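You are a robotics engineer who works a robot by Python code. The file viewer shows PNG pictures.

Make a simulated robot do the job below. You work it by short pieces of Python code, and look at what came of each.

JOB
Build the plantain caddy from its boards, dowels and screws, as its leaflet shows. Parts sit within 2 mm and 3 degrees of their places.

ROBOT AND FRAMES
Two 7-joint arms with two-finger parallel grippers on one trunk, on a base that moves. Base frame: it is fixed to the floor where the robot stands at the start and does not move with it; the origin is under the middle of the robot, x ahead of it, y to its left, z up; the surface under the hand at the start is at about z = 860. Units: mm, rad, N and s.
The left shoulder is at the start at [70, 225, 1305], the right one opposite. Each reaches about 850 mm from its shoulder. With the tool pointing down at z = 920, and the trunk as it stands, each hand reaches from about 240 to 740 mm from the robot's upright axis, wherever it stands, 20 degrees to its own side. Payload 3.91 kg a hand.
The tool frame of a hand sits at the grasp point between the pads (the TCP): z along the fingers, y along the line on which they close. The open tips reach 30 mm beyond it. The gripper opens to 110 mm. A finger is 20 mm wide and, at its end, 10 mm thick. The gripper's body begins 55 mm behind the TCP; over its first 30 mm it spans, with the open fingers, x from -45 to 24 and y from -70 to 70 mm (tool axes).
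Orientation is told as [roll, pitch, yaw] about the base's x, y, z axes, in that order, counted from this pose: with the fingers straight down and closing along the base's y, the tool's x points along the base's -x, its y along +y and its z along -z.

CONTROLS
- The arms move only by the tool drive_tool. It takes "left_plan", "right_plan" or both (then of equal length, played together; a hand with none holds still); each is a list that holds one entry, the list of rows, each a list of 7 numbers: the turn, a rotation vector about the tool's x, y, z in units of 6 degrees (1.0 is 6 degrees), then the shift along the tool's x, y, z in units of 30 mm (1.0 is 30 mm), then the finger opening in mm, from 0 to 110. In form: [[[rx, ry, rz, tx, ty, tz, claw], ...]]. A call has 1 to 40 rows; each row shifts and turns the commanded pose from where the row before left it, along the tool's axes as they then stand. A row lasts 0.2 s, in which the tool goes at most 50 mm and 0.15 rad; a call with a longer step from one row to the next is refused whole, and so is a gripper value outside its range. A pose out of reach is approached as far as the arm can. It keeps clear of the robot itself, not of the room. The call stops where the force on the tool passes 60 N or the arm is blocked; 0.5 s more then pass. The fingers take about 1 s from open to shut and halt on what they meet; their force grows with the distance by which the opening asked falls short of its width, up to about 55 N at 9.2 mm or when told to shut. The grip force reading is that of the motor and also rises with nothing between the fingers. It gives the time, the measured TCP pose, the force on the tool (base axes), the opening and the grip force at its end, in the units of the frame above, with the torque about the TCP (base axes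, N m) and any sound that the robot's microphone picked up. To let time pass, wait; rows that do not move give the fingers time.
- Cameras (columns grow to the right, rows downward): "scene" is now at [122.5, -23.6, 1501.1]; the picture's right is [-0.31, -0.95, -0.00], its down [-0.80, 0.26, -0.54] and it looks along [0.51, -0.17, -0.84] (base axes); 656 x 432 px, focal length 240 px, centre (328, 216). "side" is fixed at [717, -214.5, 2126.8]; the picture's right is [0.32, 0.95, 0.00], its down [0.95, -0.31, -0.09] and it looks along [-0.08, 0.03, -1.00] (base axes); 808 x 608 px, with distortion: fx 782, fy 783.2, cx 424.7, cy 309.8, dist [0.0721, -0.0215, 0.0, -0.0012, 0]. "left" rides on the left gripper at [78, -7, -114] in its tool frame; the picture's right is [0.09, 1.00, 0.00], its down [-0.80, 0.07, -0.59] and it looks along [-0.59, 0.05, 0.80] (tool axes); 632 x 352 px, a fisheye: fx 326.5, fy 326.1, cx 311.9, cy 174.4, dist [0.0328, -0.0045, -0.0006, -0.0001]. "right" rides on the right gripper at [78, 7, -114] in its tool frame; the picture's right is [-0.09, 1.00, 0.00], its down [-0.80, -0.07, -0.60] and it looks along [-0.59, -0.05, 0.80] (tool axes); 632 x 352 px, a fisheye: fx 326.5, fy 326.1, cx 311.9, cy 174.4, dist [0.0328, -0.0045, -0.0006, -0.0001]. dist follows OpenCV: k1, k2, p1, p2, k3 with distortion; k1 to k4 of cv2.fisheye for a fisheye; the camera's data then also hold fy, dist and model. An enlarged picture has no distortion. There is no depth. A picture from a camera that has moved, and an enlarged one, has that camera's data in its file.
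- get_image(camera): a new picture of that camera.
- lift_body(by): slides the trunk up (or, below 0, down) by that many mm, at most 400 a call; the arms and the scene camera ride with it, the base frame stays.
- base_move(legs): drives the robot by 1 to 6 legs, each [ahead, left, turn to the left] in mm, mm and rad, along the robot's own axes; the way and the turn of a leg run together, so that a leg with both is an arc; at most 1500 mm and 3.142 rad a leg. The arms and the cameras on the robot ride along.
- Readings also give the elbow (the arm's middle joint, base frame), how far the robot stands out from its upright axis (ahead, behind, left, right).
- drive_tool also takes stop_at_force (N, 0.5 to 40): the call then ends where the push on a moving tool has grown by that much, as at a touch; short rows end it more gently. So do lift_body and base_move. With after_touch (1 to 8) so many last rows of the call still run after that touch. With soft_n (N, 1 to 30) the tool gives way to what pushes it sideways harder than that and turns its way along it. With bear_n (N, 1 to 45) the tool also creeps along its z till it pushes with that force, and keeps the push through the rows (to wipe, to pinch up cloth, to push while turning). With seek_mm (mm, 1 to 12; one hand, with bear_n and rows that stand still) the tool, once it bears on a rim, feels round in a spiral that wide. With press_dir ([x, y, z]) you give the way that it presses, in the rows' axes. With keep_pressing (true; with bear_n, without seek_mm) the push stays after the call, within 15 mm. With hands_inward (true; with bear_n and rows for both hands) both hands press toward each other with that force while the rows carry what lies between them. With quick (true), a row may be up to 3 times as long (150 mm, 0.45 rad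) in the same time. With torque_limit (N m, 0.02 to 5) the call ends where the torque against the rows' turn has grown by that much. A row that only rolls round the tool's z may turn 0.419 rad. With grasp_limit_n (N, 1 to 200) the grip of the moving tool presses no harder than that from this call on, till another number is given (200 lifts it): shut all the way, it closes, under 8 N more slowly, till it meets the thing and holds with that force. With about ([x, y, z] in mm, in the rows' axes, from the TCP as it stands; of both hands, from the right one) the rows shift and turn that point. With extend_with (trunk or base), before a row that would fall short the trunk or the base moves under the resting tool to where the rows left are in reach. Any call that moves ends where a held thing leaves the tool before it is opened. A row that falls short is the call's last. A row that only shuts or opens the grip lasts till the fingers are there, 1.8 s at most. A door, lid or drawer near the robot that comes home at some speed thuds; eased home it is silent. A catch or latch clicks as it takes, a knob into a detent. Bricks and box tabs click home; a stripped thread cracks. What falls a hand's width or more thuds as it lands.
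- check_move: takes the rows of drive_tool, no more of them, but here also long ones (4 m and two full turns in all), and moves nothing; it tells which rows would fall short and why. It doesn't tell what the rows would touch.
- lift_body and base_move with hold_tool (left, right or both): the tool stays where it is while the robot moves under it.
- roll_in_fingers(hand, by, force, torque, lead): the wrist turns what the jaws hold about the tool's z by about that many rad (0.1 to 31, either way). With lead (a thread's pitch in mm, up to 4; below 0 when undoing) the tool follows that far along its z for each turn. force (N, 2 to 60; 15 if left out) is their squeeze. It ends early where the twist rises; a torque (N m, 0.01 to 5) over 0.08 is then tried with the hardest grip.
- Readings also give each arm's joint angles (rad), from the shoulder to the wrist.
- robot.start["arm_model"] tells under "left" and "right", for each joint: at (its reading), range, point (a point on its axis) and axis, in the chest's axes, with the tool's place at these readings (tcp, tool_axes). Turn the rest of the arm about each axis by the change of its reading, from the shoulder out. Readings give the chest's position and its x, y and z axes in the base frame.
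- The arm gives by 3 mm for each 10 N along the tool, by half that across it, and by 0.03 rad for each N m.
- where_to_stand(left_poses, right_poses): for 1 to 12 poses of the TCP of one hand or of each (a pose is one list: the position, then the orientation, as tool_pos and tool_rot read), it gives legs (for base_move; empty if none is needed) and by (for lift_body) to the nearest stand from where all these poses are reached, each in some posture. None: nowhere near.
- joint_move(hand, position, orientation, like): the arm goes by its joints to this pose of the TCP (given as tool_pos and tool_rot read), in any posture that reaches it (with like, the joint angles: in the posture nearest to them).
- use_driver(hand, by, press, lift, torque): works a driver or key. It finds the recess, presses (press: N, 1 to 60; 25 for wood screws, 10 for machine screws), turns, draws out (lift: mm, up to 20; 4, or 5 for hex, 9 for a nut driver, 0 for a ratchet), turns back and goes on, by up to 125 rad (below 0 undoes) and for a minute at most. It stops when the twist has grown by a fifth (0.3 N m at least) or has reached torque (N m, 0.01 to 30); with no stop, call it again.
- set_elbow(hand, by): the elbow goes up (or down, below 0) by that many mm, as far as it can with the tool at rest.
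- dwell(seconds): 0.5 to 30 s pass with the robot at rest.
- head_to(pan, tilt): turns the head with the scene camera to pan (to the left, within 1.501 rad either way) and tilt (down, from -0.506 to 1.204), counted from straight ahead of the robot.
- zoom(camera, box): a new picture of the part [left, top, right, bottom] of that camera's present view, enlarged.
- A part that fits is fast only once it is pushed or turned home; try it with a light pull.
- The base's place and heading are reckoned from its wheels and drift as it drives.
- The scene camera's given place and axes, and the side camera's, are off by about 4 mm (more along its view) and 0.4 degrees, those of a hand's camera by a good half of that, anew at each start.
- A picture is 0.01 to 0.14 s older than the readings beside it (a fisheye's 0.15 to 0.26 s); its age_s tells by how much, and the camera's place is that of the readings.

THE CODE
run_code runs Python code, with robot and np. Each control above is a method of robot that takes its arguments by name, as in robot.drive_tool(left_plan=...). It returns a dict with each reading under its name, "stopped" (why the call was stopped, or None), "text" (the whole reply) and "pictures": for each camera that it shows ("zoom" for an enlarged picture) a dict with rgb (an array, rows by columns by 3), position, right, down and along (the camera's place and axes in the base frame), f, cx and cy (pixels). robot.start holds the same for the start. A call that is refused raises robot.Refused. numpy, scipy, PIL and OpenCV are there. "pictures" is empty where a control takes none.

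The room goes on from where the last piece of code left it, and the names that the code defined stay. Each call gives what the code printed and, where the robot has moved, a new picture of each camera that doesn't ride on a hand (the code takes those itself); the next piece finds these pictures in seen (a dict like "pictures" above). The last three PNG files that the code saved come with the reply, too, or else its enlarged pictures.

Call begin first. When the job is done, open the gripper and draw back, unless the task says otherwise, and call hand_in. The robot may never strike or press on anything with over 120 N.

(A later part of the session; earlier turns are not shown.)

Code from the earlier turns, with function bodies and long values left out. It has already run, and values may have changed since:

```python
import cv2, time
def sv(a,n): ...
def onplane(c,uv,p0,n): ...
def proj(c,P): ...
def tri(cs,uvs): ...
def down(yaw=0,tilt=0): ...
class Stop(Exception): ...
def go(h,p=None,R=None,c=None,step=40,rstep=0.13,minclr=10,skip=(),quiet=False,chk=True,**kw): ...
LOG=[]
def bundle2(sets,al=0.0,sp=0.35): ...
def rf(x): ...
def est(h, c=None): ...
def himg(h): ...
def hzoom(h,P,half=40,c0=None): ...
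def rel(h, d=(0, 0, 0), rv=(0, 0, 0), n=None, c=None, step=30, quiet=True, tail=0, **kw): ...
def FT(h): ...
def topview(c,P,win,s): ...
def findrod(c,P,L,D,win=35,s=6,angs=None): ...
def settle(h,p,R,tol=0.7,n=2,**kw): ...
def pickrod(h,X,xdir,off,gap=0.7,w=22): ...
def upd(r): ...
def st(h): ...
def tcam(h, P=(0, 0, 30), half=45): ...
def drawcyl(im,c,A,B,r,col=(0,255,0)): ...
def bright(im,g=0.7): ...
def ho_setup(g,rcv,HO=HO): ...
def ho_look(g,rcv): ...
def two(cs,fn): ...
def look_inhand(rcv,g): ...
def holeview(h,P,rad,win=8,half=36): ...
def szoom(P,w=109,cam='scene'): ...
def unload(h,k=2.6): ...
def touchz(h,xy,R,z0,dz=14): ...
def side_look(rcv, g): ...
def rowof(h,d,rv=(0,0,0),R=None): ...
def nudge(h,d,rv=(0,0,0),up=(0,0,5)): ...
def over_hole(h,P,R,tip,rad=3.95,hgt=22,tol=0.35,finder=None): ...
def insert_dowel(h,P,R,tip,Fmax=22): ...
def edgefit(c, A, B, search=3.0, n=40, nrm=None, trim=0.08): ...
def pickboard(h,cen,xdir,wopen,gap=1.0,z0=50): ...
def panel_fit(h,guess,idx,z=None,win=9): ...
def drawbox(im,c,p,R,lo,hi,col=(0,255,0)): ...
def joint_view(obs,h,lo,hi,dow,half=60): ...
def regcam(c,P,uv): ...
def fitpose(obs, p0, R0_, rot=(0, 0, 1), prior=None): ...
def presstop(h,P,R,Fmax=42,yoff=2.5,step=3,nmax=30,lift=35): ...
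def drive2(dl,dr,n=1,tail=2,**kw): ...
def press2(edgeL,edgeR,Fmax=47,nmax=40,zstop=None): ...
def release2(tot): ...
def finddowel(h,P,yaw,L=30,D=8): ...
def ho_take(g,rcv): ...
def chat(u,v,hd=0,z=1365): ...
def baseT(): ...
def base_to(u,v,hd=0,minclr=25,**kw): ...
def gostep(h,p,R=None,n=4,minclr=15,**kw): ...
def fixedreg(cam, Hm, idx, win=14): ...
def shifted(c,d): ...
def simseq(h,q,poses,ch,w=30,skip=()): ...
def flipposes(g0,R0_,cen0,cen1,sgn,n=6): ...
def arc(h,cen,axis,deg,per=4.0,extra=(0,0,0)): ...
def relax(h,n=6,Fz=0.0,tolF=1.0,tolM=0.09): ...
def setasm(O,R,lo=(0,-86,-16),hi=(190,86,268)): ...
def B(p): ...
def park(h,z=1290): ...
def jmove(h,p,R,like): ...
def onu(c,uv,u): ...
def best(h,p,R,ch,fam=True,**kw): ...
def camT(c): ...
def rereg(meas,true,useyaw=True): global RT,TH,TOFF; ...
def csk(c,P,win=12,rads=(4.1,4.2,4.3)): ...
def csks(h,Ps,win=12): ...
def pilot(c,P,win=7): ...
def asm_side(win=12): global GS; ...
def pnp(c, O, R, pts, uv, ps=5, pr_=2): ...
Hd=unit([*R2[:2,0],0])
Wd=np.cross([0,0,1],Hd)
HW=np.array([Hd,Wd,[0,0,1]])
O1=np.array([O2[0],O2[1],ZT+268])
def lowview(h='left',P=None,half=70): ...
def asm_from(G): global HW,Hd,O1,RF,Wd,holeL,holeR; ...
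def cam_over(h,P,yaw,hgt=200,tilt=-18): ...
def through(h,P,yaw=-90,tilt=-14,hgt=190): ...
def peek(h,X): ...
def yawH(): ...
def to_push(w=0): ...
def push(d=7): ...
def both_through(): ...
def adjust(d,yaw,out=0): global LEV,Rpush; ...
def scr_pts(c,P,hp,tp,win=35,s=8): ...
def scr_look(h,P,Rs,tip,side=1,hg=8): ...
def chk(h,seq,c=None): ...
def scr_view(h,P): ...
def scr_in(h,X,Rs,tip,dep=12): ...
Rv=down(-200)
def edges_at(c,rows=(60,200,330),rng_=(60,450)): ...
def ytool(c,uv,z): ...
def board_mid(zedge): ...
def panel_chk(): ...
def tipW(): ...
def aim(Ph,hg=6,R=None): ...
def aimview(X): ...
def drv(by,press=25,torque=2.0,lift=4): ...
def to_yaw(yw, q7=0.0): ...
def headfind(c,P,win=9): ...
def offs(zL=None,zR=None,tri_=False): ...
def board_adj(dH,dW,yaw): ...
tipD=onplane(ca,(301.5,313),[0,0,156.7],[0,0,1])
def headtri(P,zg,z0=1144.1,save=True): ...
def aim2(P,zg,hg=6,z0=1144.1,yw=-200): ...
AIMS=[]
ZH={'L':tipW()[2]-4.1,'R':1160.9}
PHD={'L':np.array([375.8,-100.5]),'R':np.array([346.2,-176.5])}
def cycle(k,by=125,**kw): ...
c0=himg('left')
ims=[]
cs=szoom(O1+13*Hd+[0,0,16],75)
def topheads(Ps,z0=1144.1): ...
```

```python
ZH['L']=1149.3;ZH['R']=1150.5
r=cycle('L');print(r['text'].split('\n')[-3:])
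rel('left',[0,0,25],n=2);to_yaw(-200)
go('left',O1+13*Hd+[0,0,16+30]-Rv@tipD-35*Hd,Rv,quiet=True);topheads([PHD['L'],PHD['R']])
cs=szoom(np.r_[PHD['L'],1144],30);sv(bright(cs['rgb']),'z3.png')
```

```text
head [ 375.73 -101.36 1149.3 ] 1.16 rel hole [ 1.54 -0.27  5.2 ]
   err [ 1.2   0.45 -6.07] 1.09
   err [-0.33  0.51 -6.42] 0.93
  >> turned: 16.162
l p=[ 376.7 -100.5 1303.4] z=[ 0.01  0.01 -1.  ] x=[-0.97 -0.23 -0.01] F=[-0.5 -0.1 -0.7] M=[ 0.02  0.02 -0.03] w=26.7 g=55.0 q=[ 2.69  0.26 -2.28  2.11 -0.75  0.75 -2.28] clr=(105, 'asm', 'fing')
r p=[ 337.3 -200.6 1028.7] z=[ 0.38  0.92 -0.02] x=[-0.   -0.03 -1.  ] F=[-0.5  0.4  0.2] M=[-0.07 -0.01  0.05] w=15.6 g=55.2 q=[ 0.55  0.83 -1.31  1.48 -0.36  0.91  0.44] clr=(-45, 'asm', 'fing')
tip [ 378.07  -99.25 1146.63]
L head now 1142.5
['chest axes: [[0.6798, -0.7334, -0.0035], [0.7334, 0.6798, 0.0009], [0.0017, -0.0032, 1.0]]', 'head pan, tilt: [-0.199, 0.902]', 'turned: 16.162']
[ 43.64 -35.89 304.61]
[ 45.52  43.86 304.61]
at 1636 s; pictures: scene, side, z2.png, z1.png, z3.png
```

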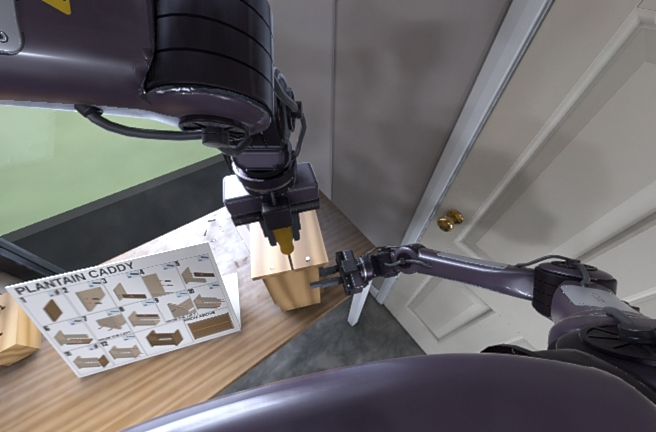

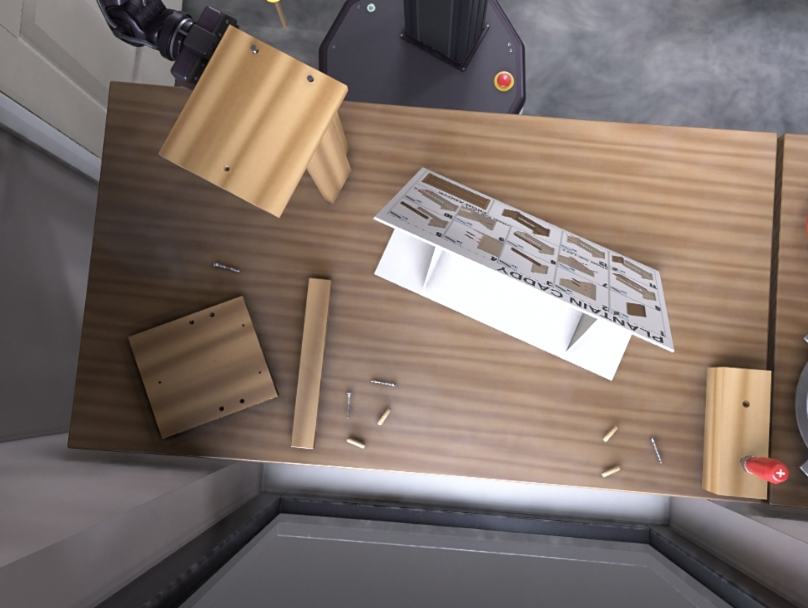

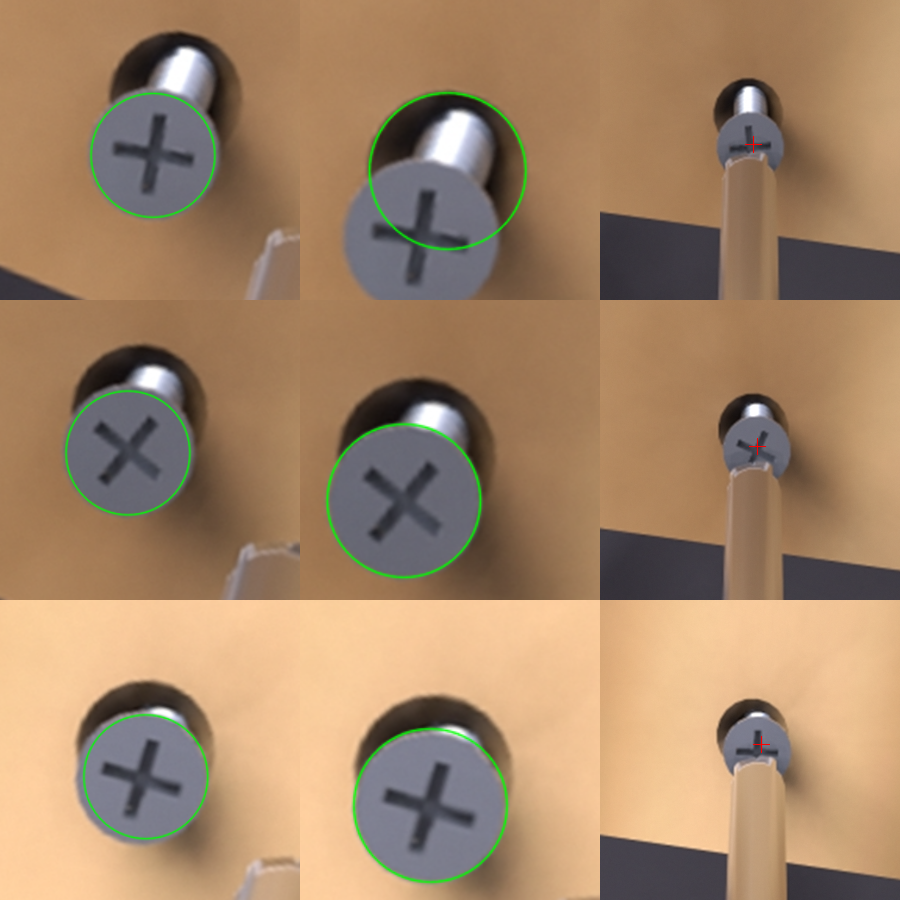

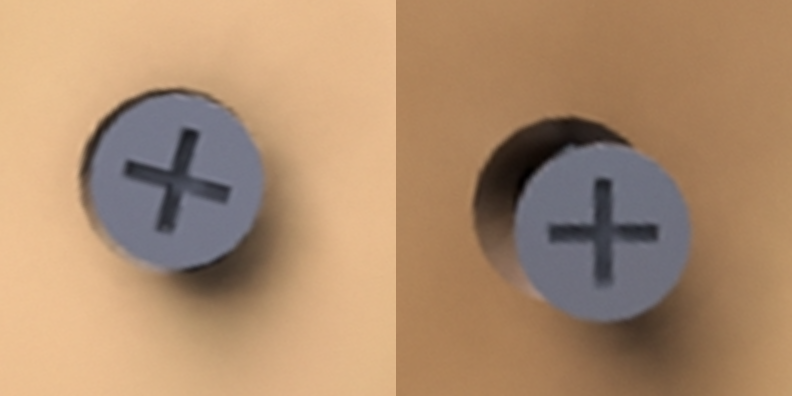

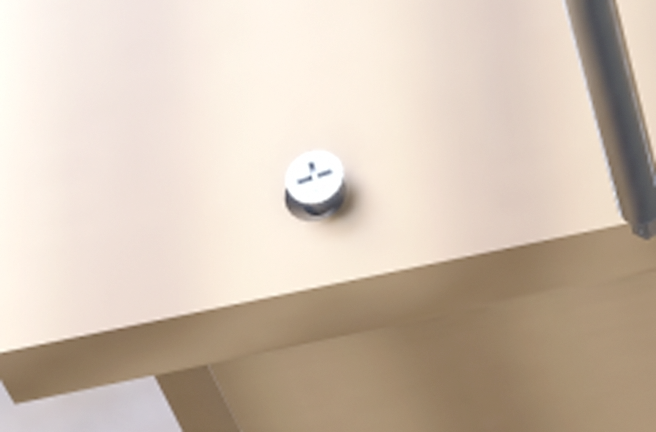

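```python
go('left',O1+13*Hd+[0,0,16+15]-Rv@tipD+15*Wd,Rv,quiet=True);rel('left',tail=2)
T=tipW();c=hzoom('left',T,10);cs=szoom(T,30)
i1=c['rgb'].copy();i2=bright(cs['rgb'])
for im,cc in((i1,c),(i2,cs)):
    cv2.drawMarker(im,tuple(np.int32(proj(cc,T))),(255,0,0));print(proj(cc,T))
PL=np.r_[PHD['L'],1147.6];XL1=headfind(c,PL)[0];print(XL1,proj(cs,XL1))
cv2.drawMarker(i2,tuple(np.int32(proj(cs,XL1))),(0,255,0))
sv(i1,'z1.png');sv(i2,'z2.png')
```

```text
[315.68 316.93]
[327.58 216.03]
[ 375.87 -103.   1147.6 ] [133.66 302.44]
at 1638 s; pictures: scene, side, z1.png, z2.png
```

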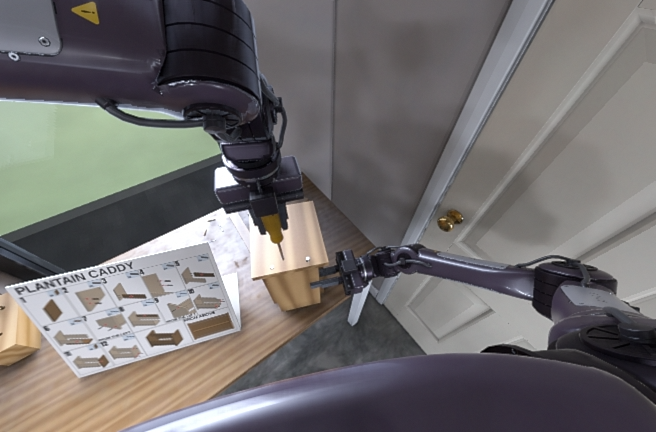

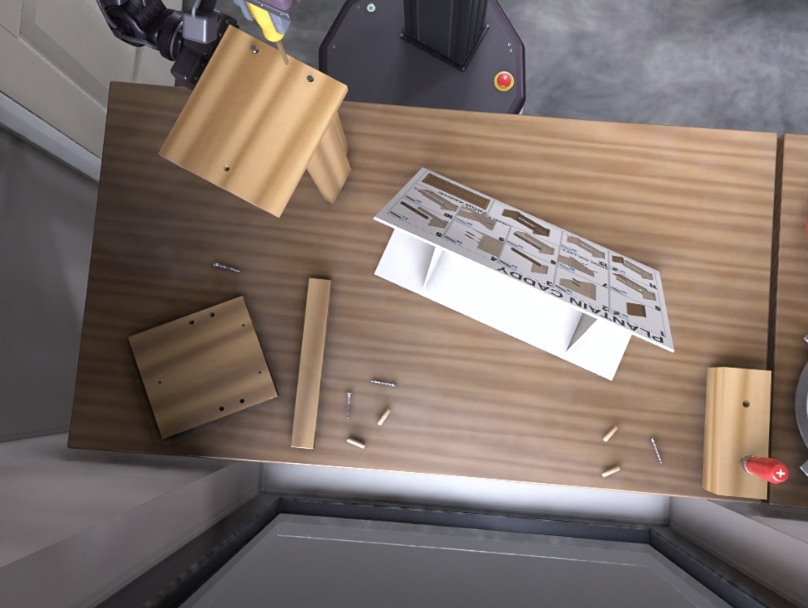

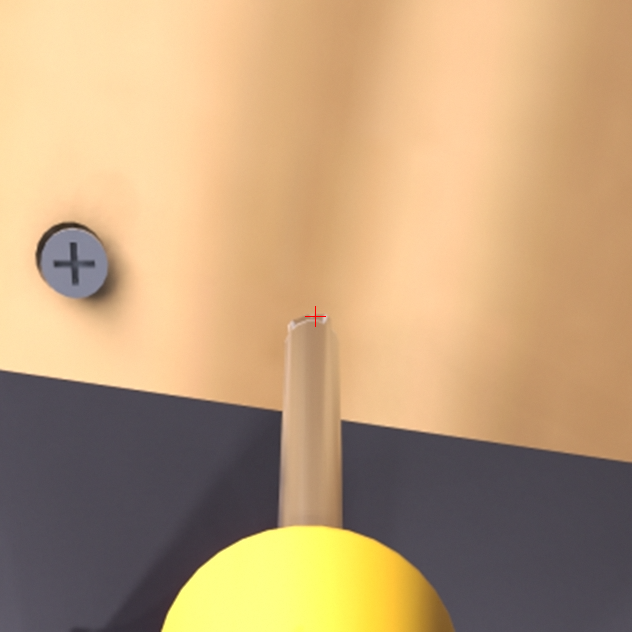

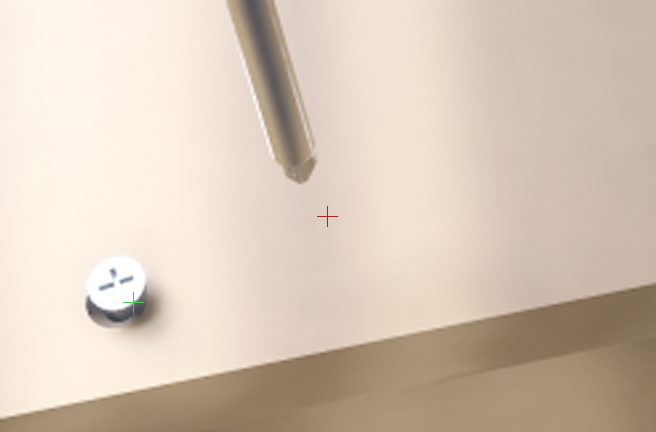

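```python
tipD=np.array([0.2,-0.1,153.0])
def yel_apex():
    c=tcam('left',(10,0,75),28);im=c['rgb'].astype(float);m=(im[...,2]<0.42*im[...,1])&(im[...,0]>60)&(im[...,1]>0.62*im[...,0])
    m=cv2.morphologyEx(m.astype(np.uint8),cv2.MORPH_OPEN,np.ones((7,7)));n,lab,stt,_=cv2.connectedComponentsWithStats(m);k=1+stt[1:,4].argmax();m=lab==k
    cols=np.where(m.any(0))[0];top=np.array([np.argmax(m[:,u]) for u in cols]);s=top<top.min()+45
    a=np.polyfit(cols[s],top[s],2);u0=-a[1]/2/a[0];v0=np.polyval(a,u0)
    X=onplane(c,(u0,v0),[12,0,0],[1,0,0]);im=c['rgb'].copy();cv2.drawMarker(im,(int(u0),int(v0)),(255,0,0));return X,im
AP0,im=yel_apex();print(AP0);sv(im,'z3.png');TIP0=tipD.copy()
def retip():
    global tipD
    X,im=yel_apex();d=X-AP0
    if abs(d[2])>15 or abs(d[1])>2.5: sv(im,'z3.png');raise Stop(f'retip {d}')
    tipD=TIP0+[0,d[1]*1.8,d[2]];print('   tip',tipD)
def cycle(k,by=125,**kw):
    retip();Z,Y=aim2(PHD[k],ZH[k],**kw);PHD[k]=Z[:2];r=drv(by);t=float(r['turned']);z0=kw.get('z0',1144.1)
    ZH[k]=max(z0-0.3,ZH[k]-t*1.8/2/np.pi);print(k,'head now',round(ZH[k],1),'stopped',r['stopped']);return r
ZH['L']=1147.6;ZH['R']=1153.4
r=cycle('L');print(r['text'].split('\n')[-3:])
```

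```text
[12.   -0.43 59.93]
   tip [  0.2   -0.3  153.02]
head [ 377.66 -100.43 1147.6 ] 1.51 rel hole [ 0.71 -0.43  3.5 ]
   err [-0.49 -0.14 -5.07] 0.98
  >> turned: 10.873 | stopped: it turns no further
l p=[ 379.3 -102.6 1301.9] z=[ 0.01  0.01 -1.  ] x=[-1.    0.07 -0.01] F=[-0.2  0.5 -0.8] M=[ 0.01  0.   -0.02] w=26.7 g=55.0 q=[ 2.71  0.22 -2.32  2.09 -0.68  0.76 -2.56] clr=(101, 'asm', 'fing') STOP it turns no further
r p=[ 336.6 -200.9 1027.9] z=[ 0.39  0.92 -0.02] x=[ 0.   -0.02 -1.  ] F=[-0.5 -0.   1.5] M=[ 0.24 -0.12 -0.02] w=15.6 g=54.7 q=[ 0.54  0.83 -1.31  1.48 -0.36  0.92  0.44] clr=(-45, 'asm', 'fing') STOP it turns no further
tip [ 381.49 -101.88 1148.27]
L head now 1144.5 stopped it turns no further
['head pan, tilt: [-0.199, 0.902]', 'turned: 10.873', 'stopped: it turns no further']
at 1686 s; pictures: scene, side, z3.png, z2.png
```

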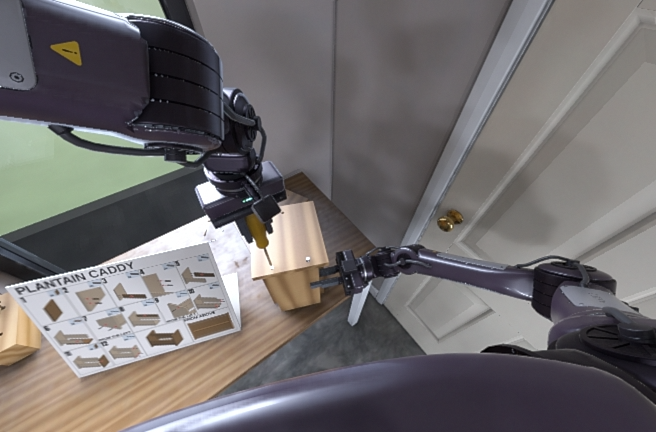

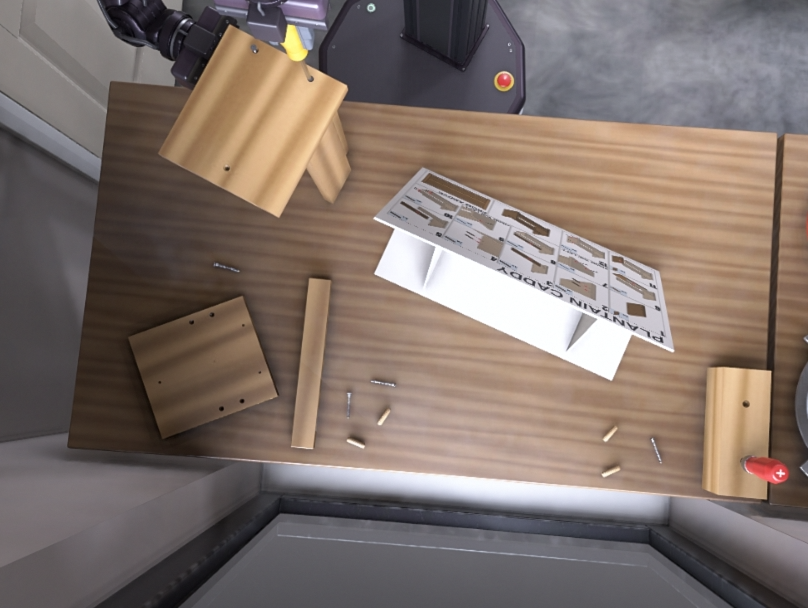

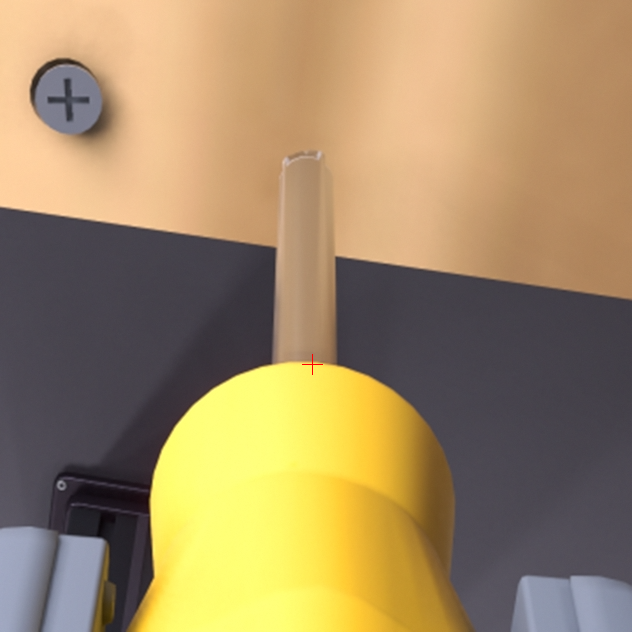

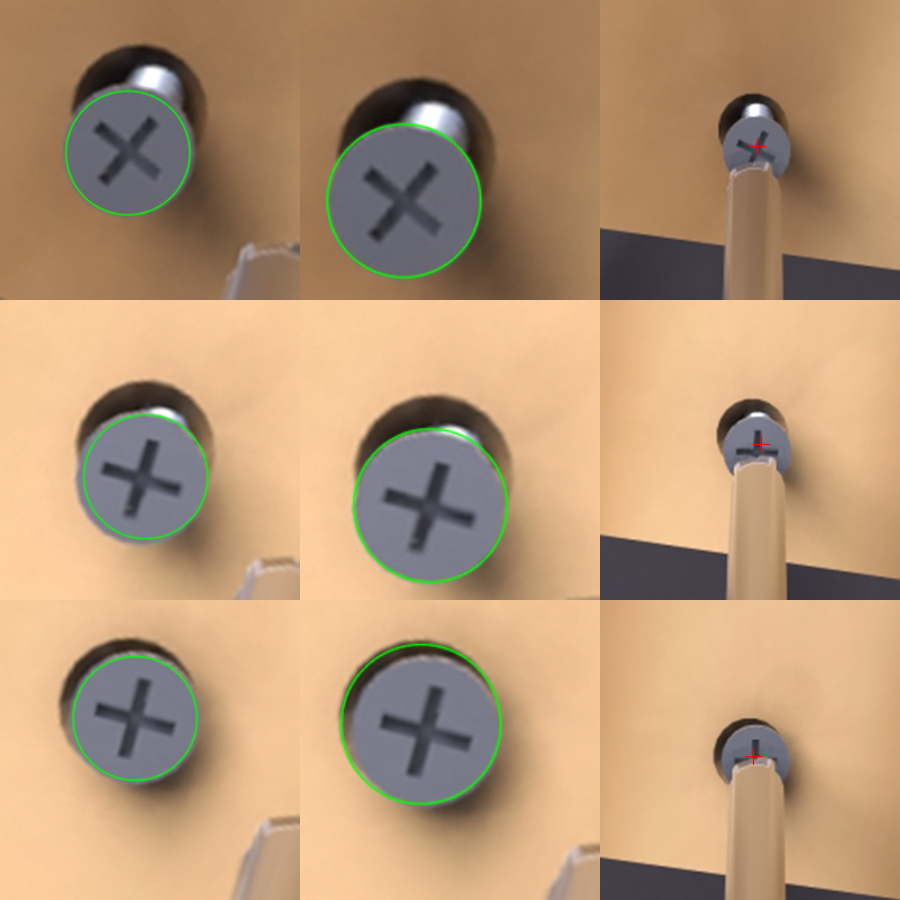

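```python
rel('left',[0,0,25],n=2);to_yaw(-200)
go('left',O1+13*Hd+[0,0,16+30]-Rv@tipD-35*Hd,Rv,quiet=True);topheads([PHD['L'],PHD['R']])
cs=szoom(np.r_[PHD['L'],1144],30);sv(bright(cs['rgb']),'z3.png')
cw=hzoom('right',O1+13*Hd-61.5*Wd,30);sv(bright(cw['rgb']),'z2.png')
```

```text
[ 42.31 -38.41 302.23]
[ 45.67  42.89 302.23]
at 1693 s; pictures: scene, side, z1.png, z3.png, z2.png
```

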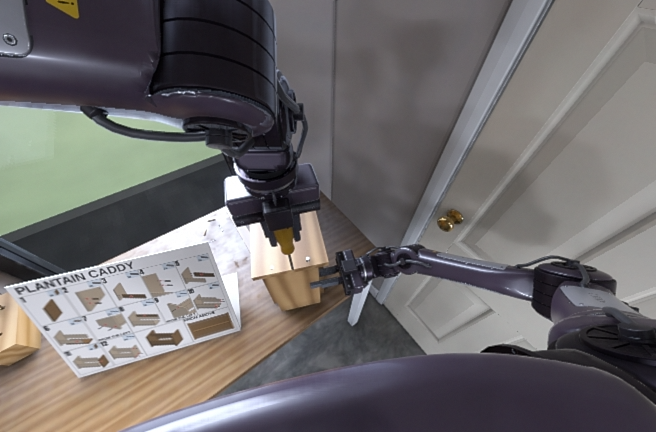

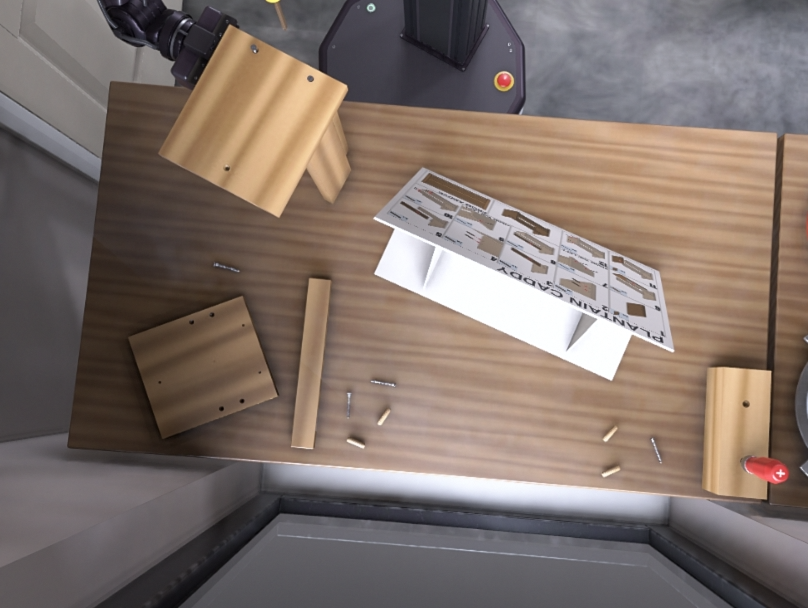

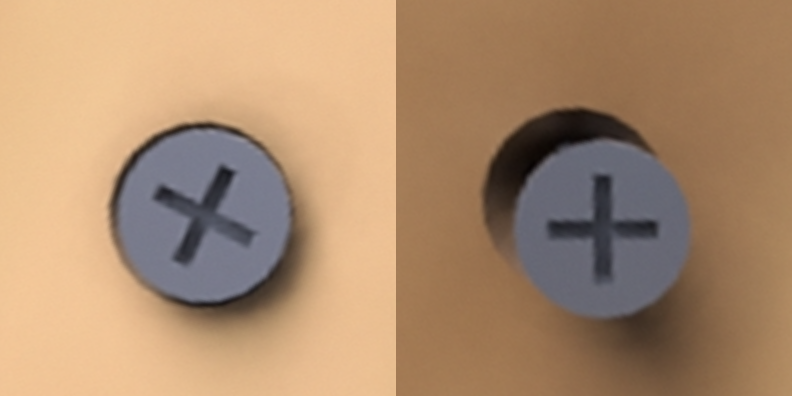

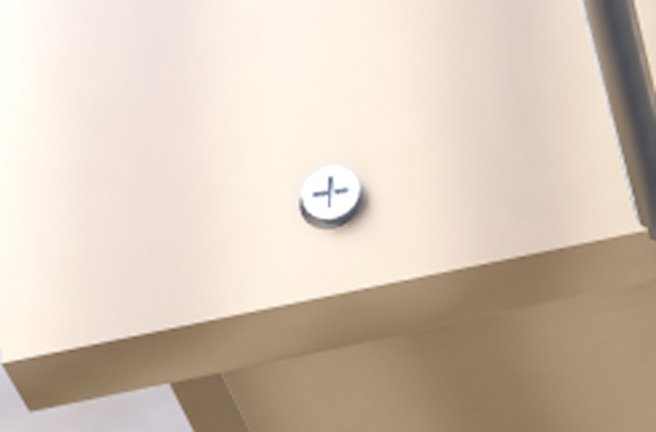

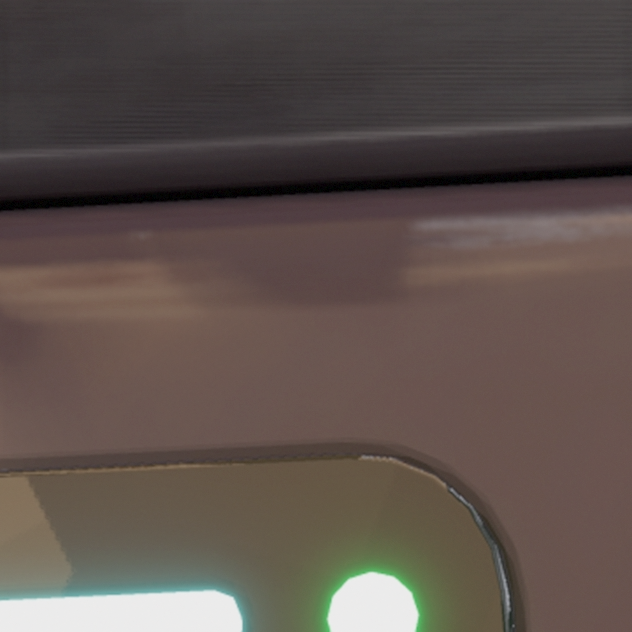

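```python
ZH['L']=1145.8
r=cycle('R')
r=cycle('R')
rel('left',[0,0,25],n=2);to_yaw(-200)
go('left',O1+13*Hd+[0,0,16+30]-Rv@tipD-35*Hd,Rv,quiet=True);topheads([PHD['L'],PHD['R']])
cs=szoom(np.r_[PHD['R'],1144],30);sv(bright(cs['rgb']),'z3.png')
```

```text
tip [  0.2    0.17 153.59]
head [ 344.99 -175.43 1153.4 ] 1.63 rel hole [2.54 0.01 9.3 ]
   err [ 0.38  0.31 -6.37] 0.99
  >> turned: 2.793
l p=[ 344.8 -175.2 1307.7] z=[ 0.01  0.   -1.  ] x=[-0.88  0.47 -0.01] F=[-0.2 -0.2 -0.3] M=[ 0.   -0.01  0.03] w=26.9 g=54.8 q=[ 2.61  0.06 -2.15  1.93 -0.73  0.8  -2.86] clr=(109, 'asm', 'fing')
r p=[ 336.6 -201.1 1027.8] z=[ 0.38  0.92 -0.02] x=[ 0.   -0.02 -1.  ] F=[ 0.3  1.2 -0.9] M=[ 0.12 -0.18 -0.06] w=15.6 g=54.8 q=[ 0.54  0.83 -1.31  1.48 -0.36  0.92  0.44] clr=(-44, 'asm', 'fing')
tip [ 346.99 -174.36 1153.5 ]
R head now 1152.6 stopped None
   tip [  0.2   -1.54 151.91]
head [ 344.63 -176.43 1152.6 ] 1.69 rel hole [ 2.22 -0.05  8.5 ]
   err [ 0.33  0.45 -5.96] 1.08
  >> turned: 6.336
l p=[ 343.1 -174.3 1304.4] z=[ 0.01 -0.01 -1.  ] x=[-0.93  0.37 -0.01] F=[ 0.4  0.5 -0.9] M=[0.03 0.01 0.01] w=26.9 g=54.6 q=[ 2.76 -0.02 -2.31  1.96 -0.41  0.84 -2.61] clr=(106, 'asm', 'fing')
r p=[ 336.6 -201.1 1027.7] z=[ 0.39  0.92 -0.02] x=[ 0.   -0.02 -1.  ] F=[-0.4  0.9 -0.4] M=[-0.25  0.05  0.04] w=15.6 g=55.2 q=[ 0.55  0.84 -1.3   1.49 -0.36  0.91  0.44] clr=(-46, 'asm', 'fing')
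tip [ 344.39 -177.14 1152.62]
R head now 1150.8 stopped None
[ 42.96 -36.41 301.12]
[ 46.98  46.36 301.12]
at 1829 s; pictures: scene, side, z2.png, z1.png, z3.png
```

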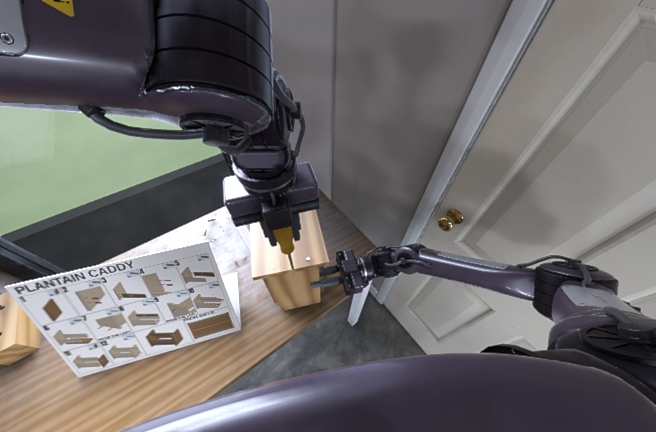

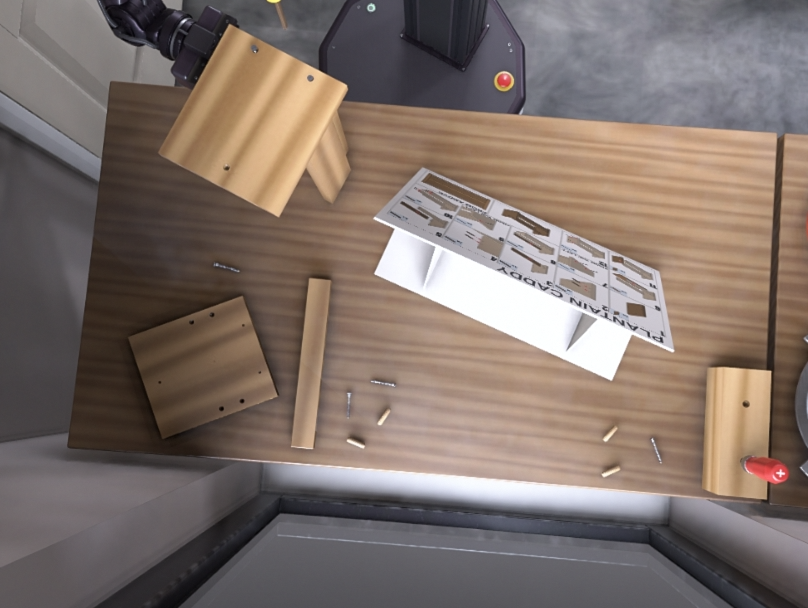

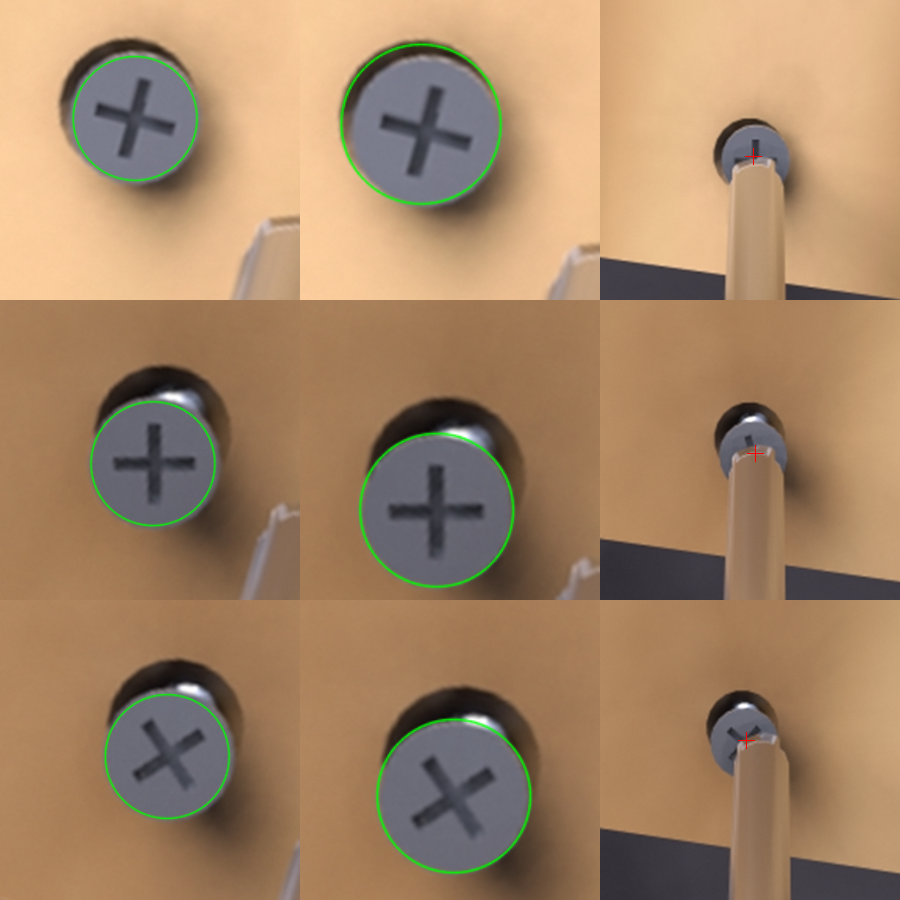

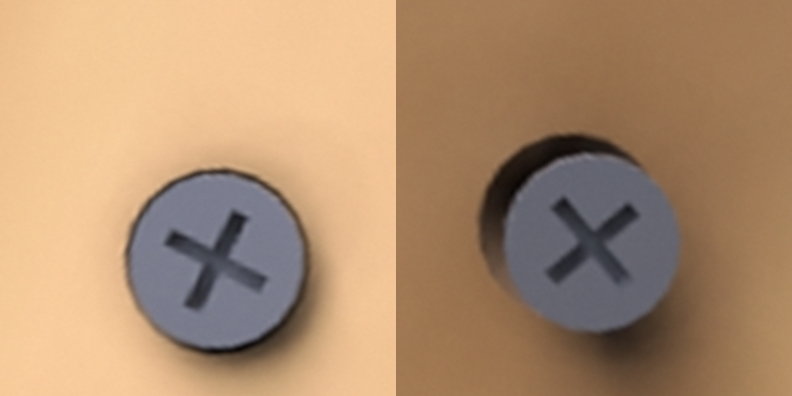

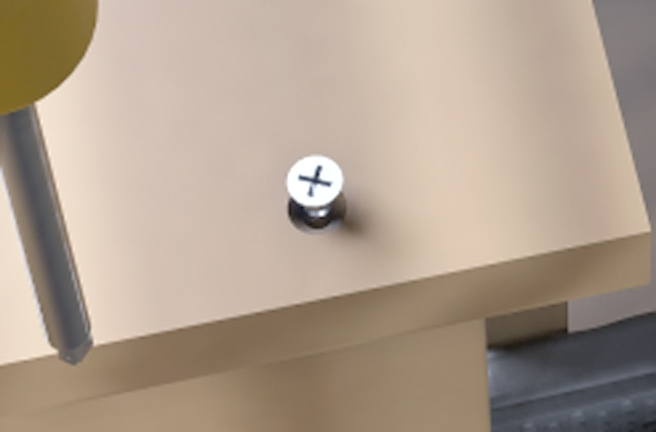

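```python
for t in [t for t in LOG if 'turned' in t][-3:]: print([l for l in t.split('\n') if not l.startswith(('right_','chest','trunk','robot x','stands','head','left_'))])
def tipview(P=None):
    P=O1+13*Hd+[0,0,16+12]-22*Wd if P is None else P
    go('left',P-Rv@tipD,Rv,quiet=True);rel('left',tail=2)
    T=tipW();c=hzoom('left',T,10);cs=szoom(T,30)
    i1=c['rgb'].copy();i2=bright(cs['rgb']);PL=np.r_[PHD['R'],ZH['R']];X1=headfind(c,PL)[0];X2=headfind(cs,PL)[0];cs=dict(cs);cs['position']=cs['position']+X1-X2
    for im,cc in((i1,c),(i2,cs)):
        cv2.drawMarker(im,tuple(np.int32(proj(cc,T))),(255,0,0));cv2.drawMarker(im,tuple(np.int32(proj(cc,X1))),(0,255,0));print(proj(cc,T))
    sv(i1,'z1.png');sv(i2,'z2.png');return c,cs
c,cs=tipview();sv(tcam('left',(0,0,0),80)['rgb'],'z3.png');print(tipD)
```

```text
['clock: 1685.6', 'turned: 10.873', 'stopped: it turns no further']
['clock: 1762.9', 'turned: 2.793']
['clock: 1821.4', 'turned: 6.336']
[316.08 317.22]
[320.89 202.59]
[  0.2   -1.54 151.91]
at 1831 s; pictures: scene, side, z1.png, z2.png, z3.png
```

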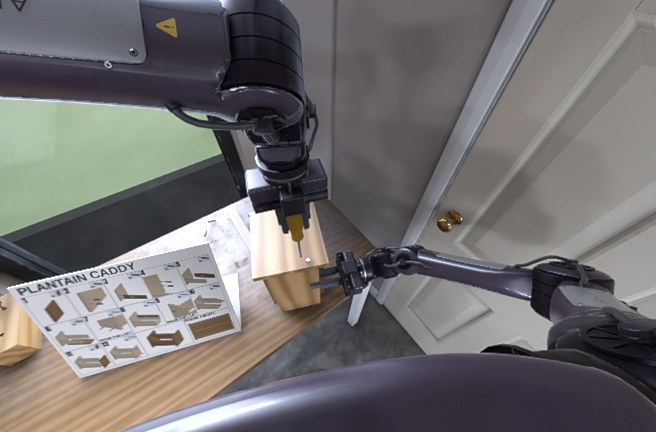

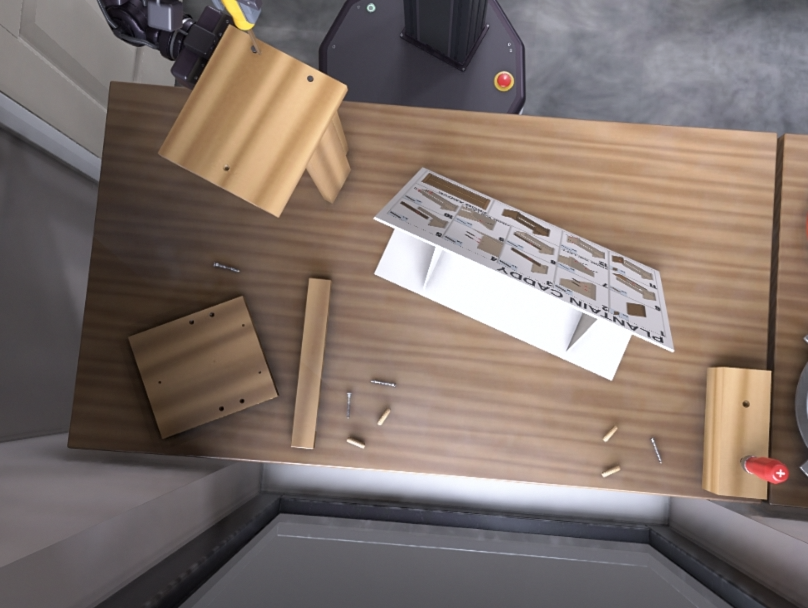

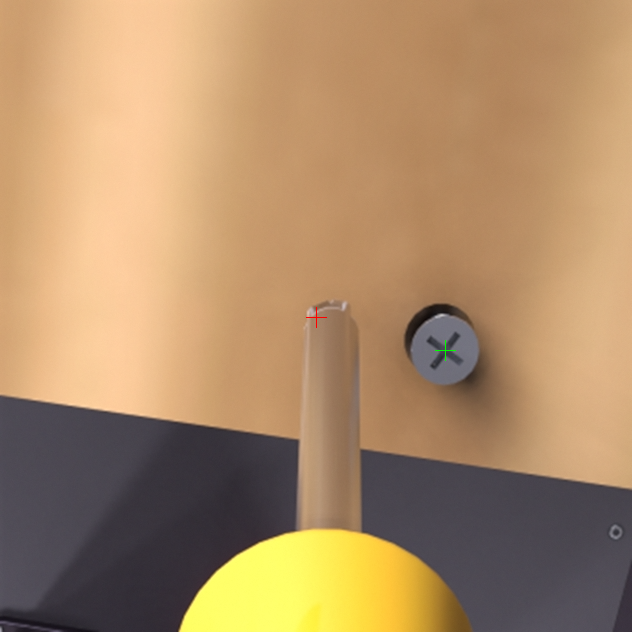

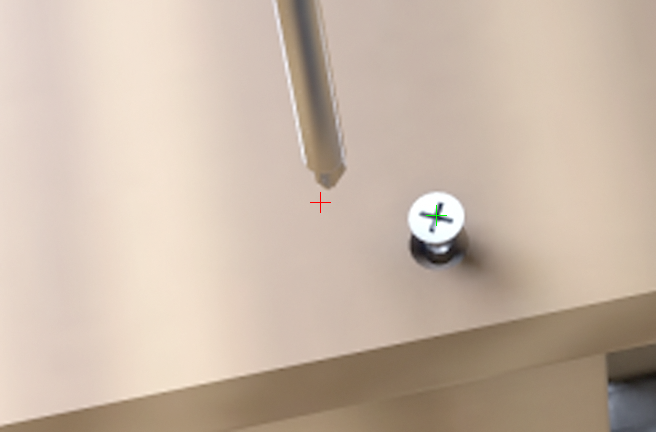

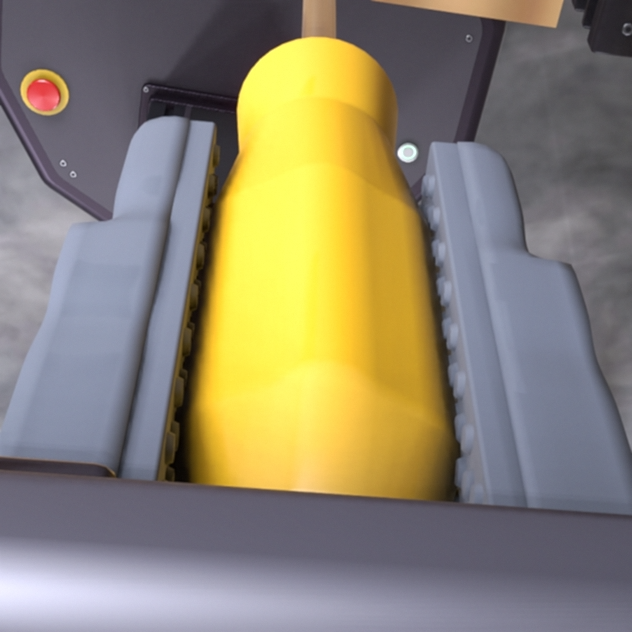

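```python
def settip(c,cs,uv1,uv2):
    global tipD,TIP0,AP0
    P,e=tri([c,cs],[uv1,uv2]);p,R=c['tool'];tipD=R.T@(P-p);print('tip',tipD,e);TIP0=tipD.copy()
settip(c,cs,(331,304),(330,189))
def retip(): pass
r=cycle('R')
```

```text
tip [  1.84   0.06 151.76] [0.07 0.07]
head [ 344.77 -174.21 1150.78] 1.79 rel hole [ 1.71 -0.11  6.68]
   err [-0.49 -0.61 -5.7 ] 0.98
  >> turned: 17.401
l p=[ 345.8 -172.4 1298.7] z=[ 0.01  0.   -1.  ] x=[-0.98  0.18 -0.01] F=[ 0.3  0.5 -1.3] M=[ 0.02  0.01 -0.01] w=26.9 g=54.9 q=[ 2.73 -0.03 -2.31  1.97 -0.44  0.81 -2.43] clr=(100, 'asm', 'fing')
r p=[ 335.4 -200.6 1027.9] z=[ 0.39  0.92 -0.02] x=[ 0.   -0.03 -1.  ] F=[-0.4  1.8 -1.1] M=[-0.03 -0.11 -0.09] w=15.6 g=54.5 q=[ 0.55  0.82 -1.31  1.46 -0.35  0.92  0.43] clr=(-46, 'asm', 'fing')
tip [ 346.71 -172.2  1146.47]
R head now 1145.8 stopped None
at 1888 s; pictures: scene, side, z2.png
```

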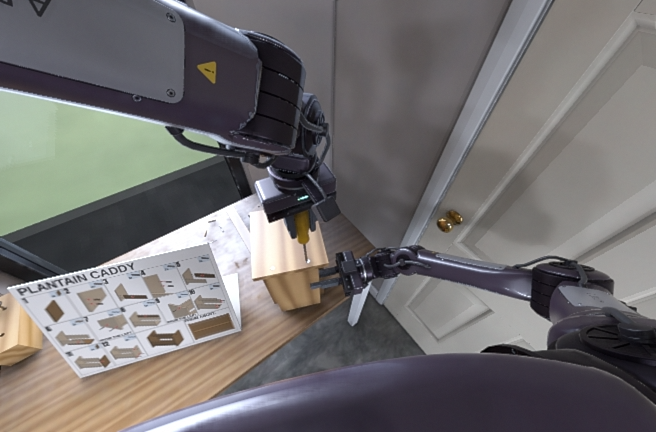

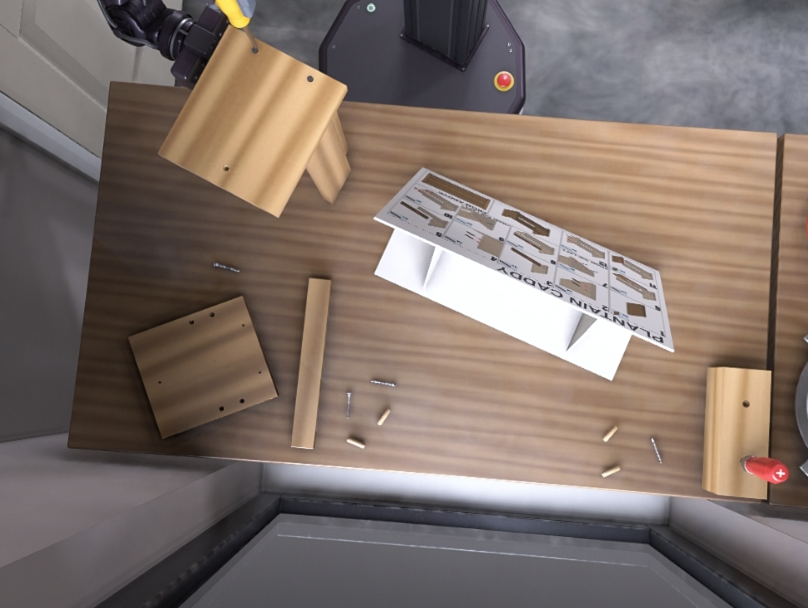

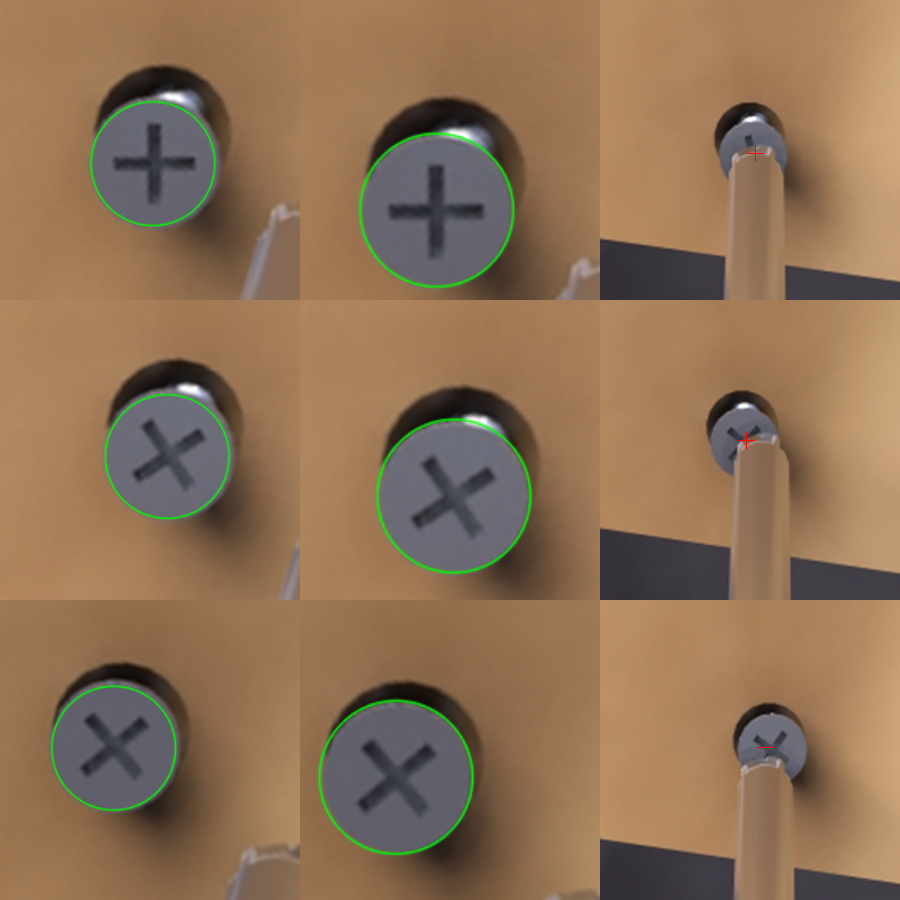

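```python
rel('left',[0,0,14],n=2);to_yaw(-200);c,cs=tipview()
```

```text
[315.28 317.08]
[322.88 200.86]
at 1896 s; pictures: scene, side, z1.png, z2.png
```

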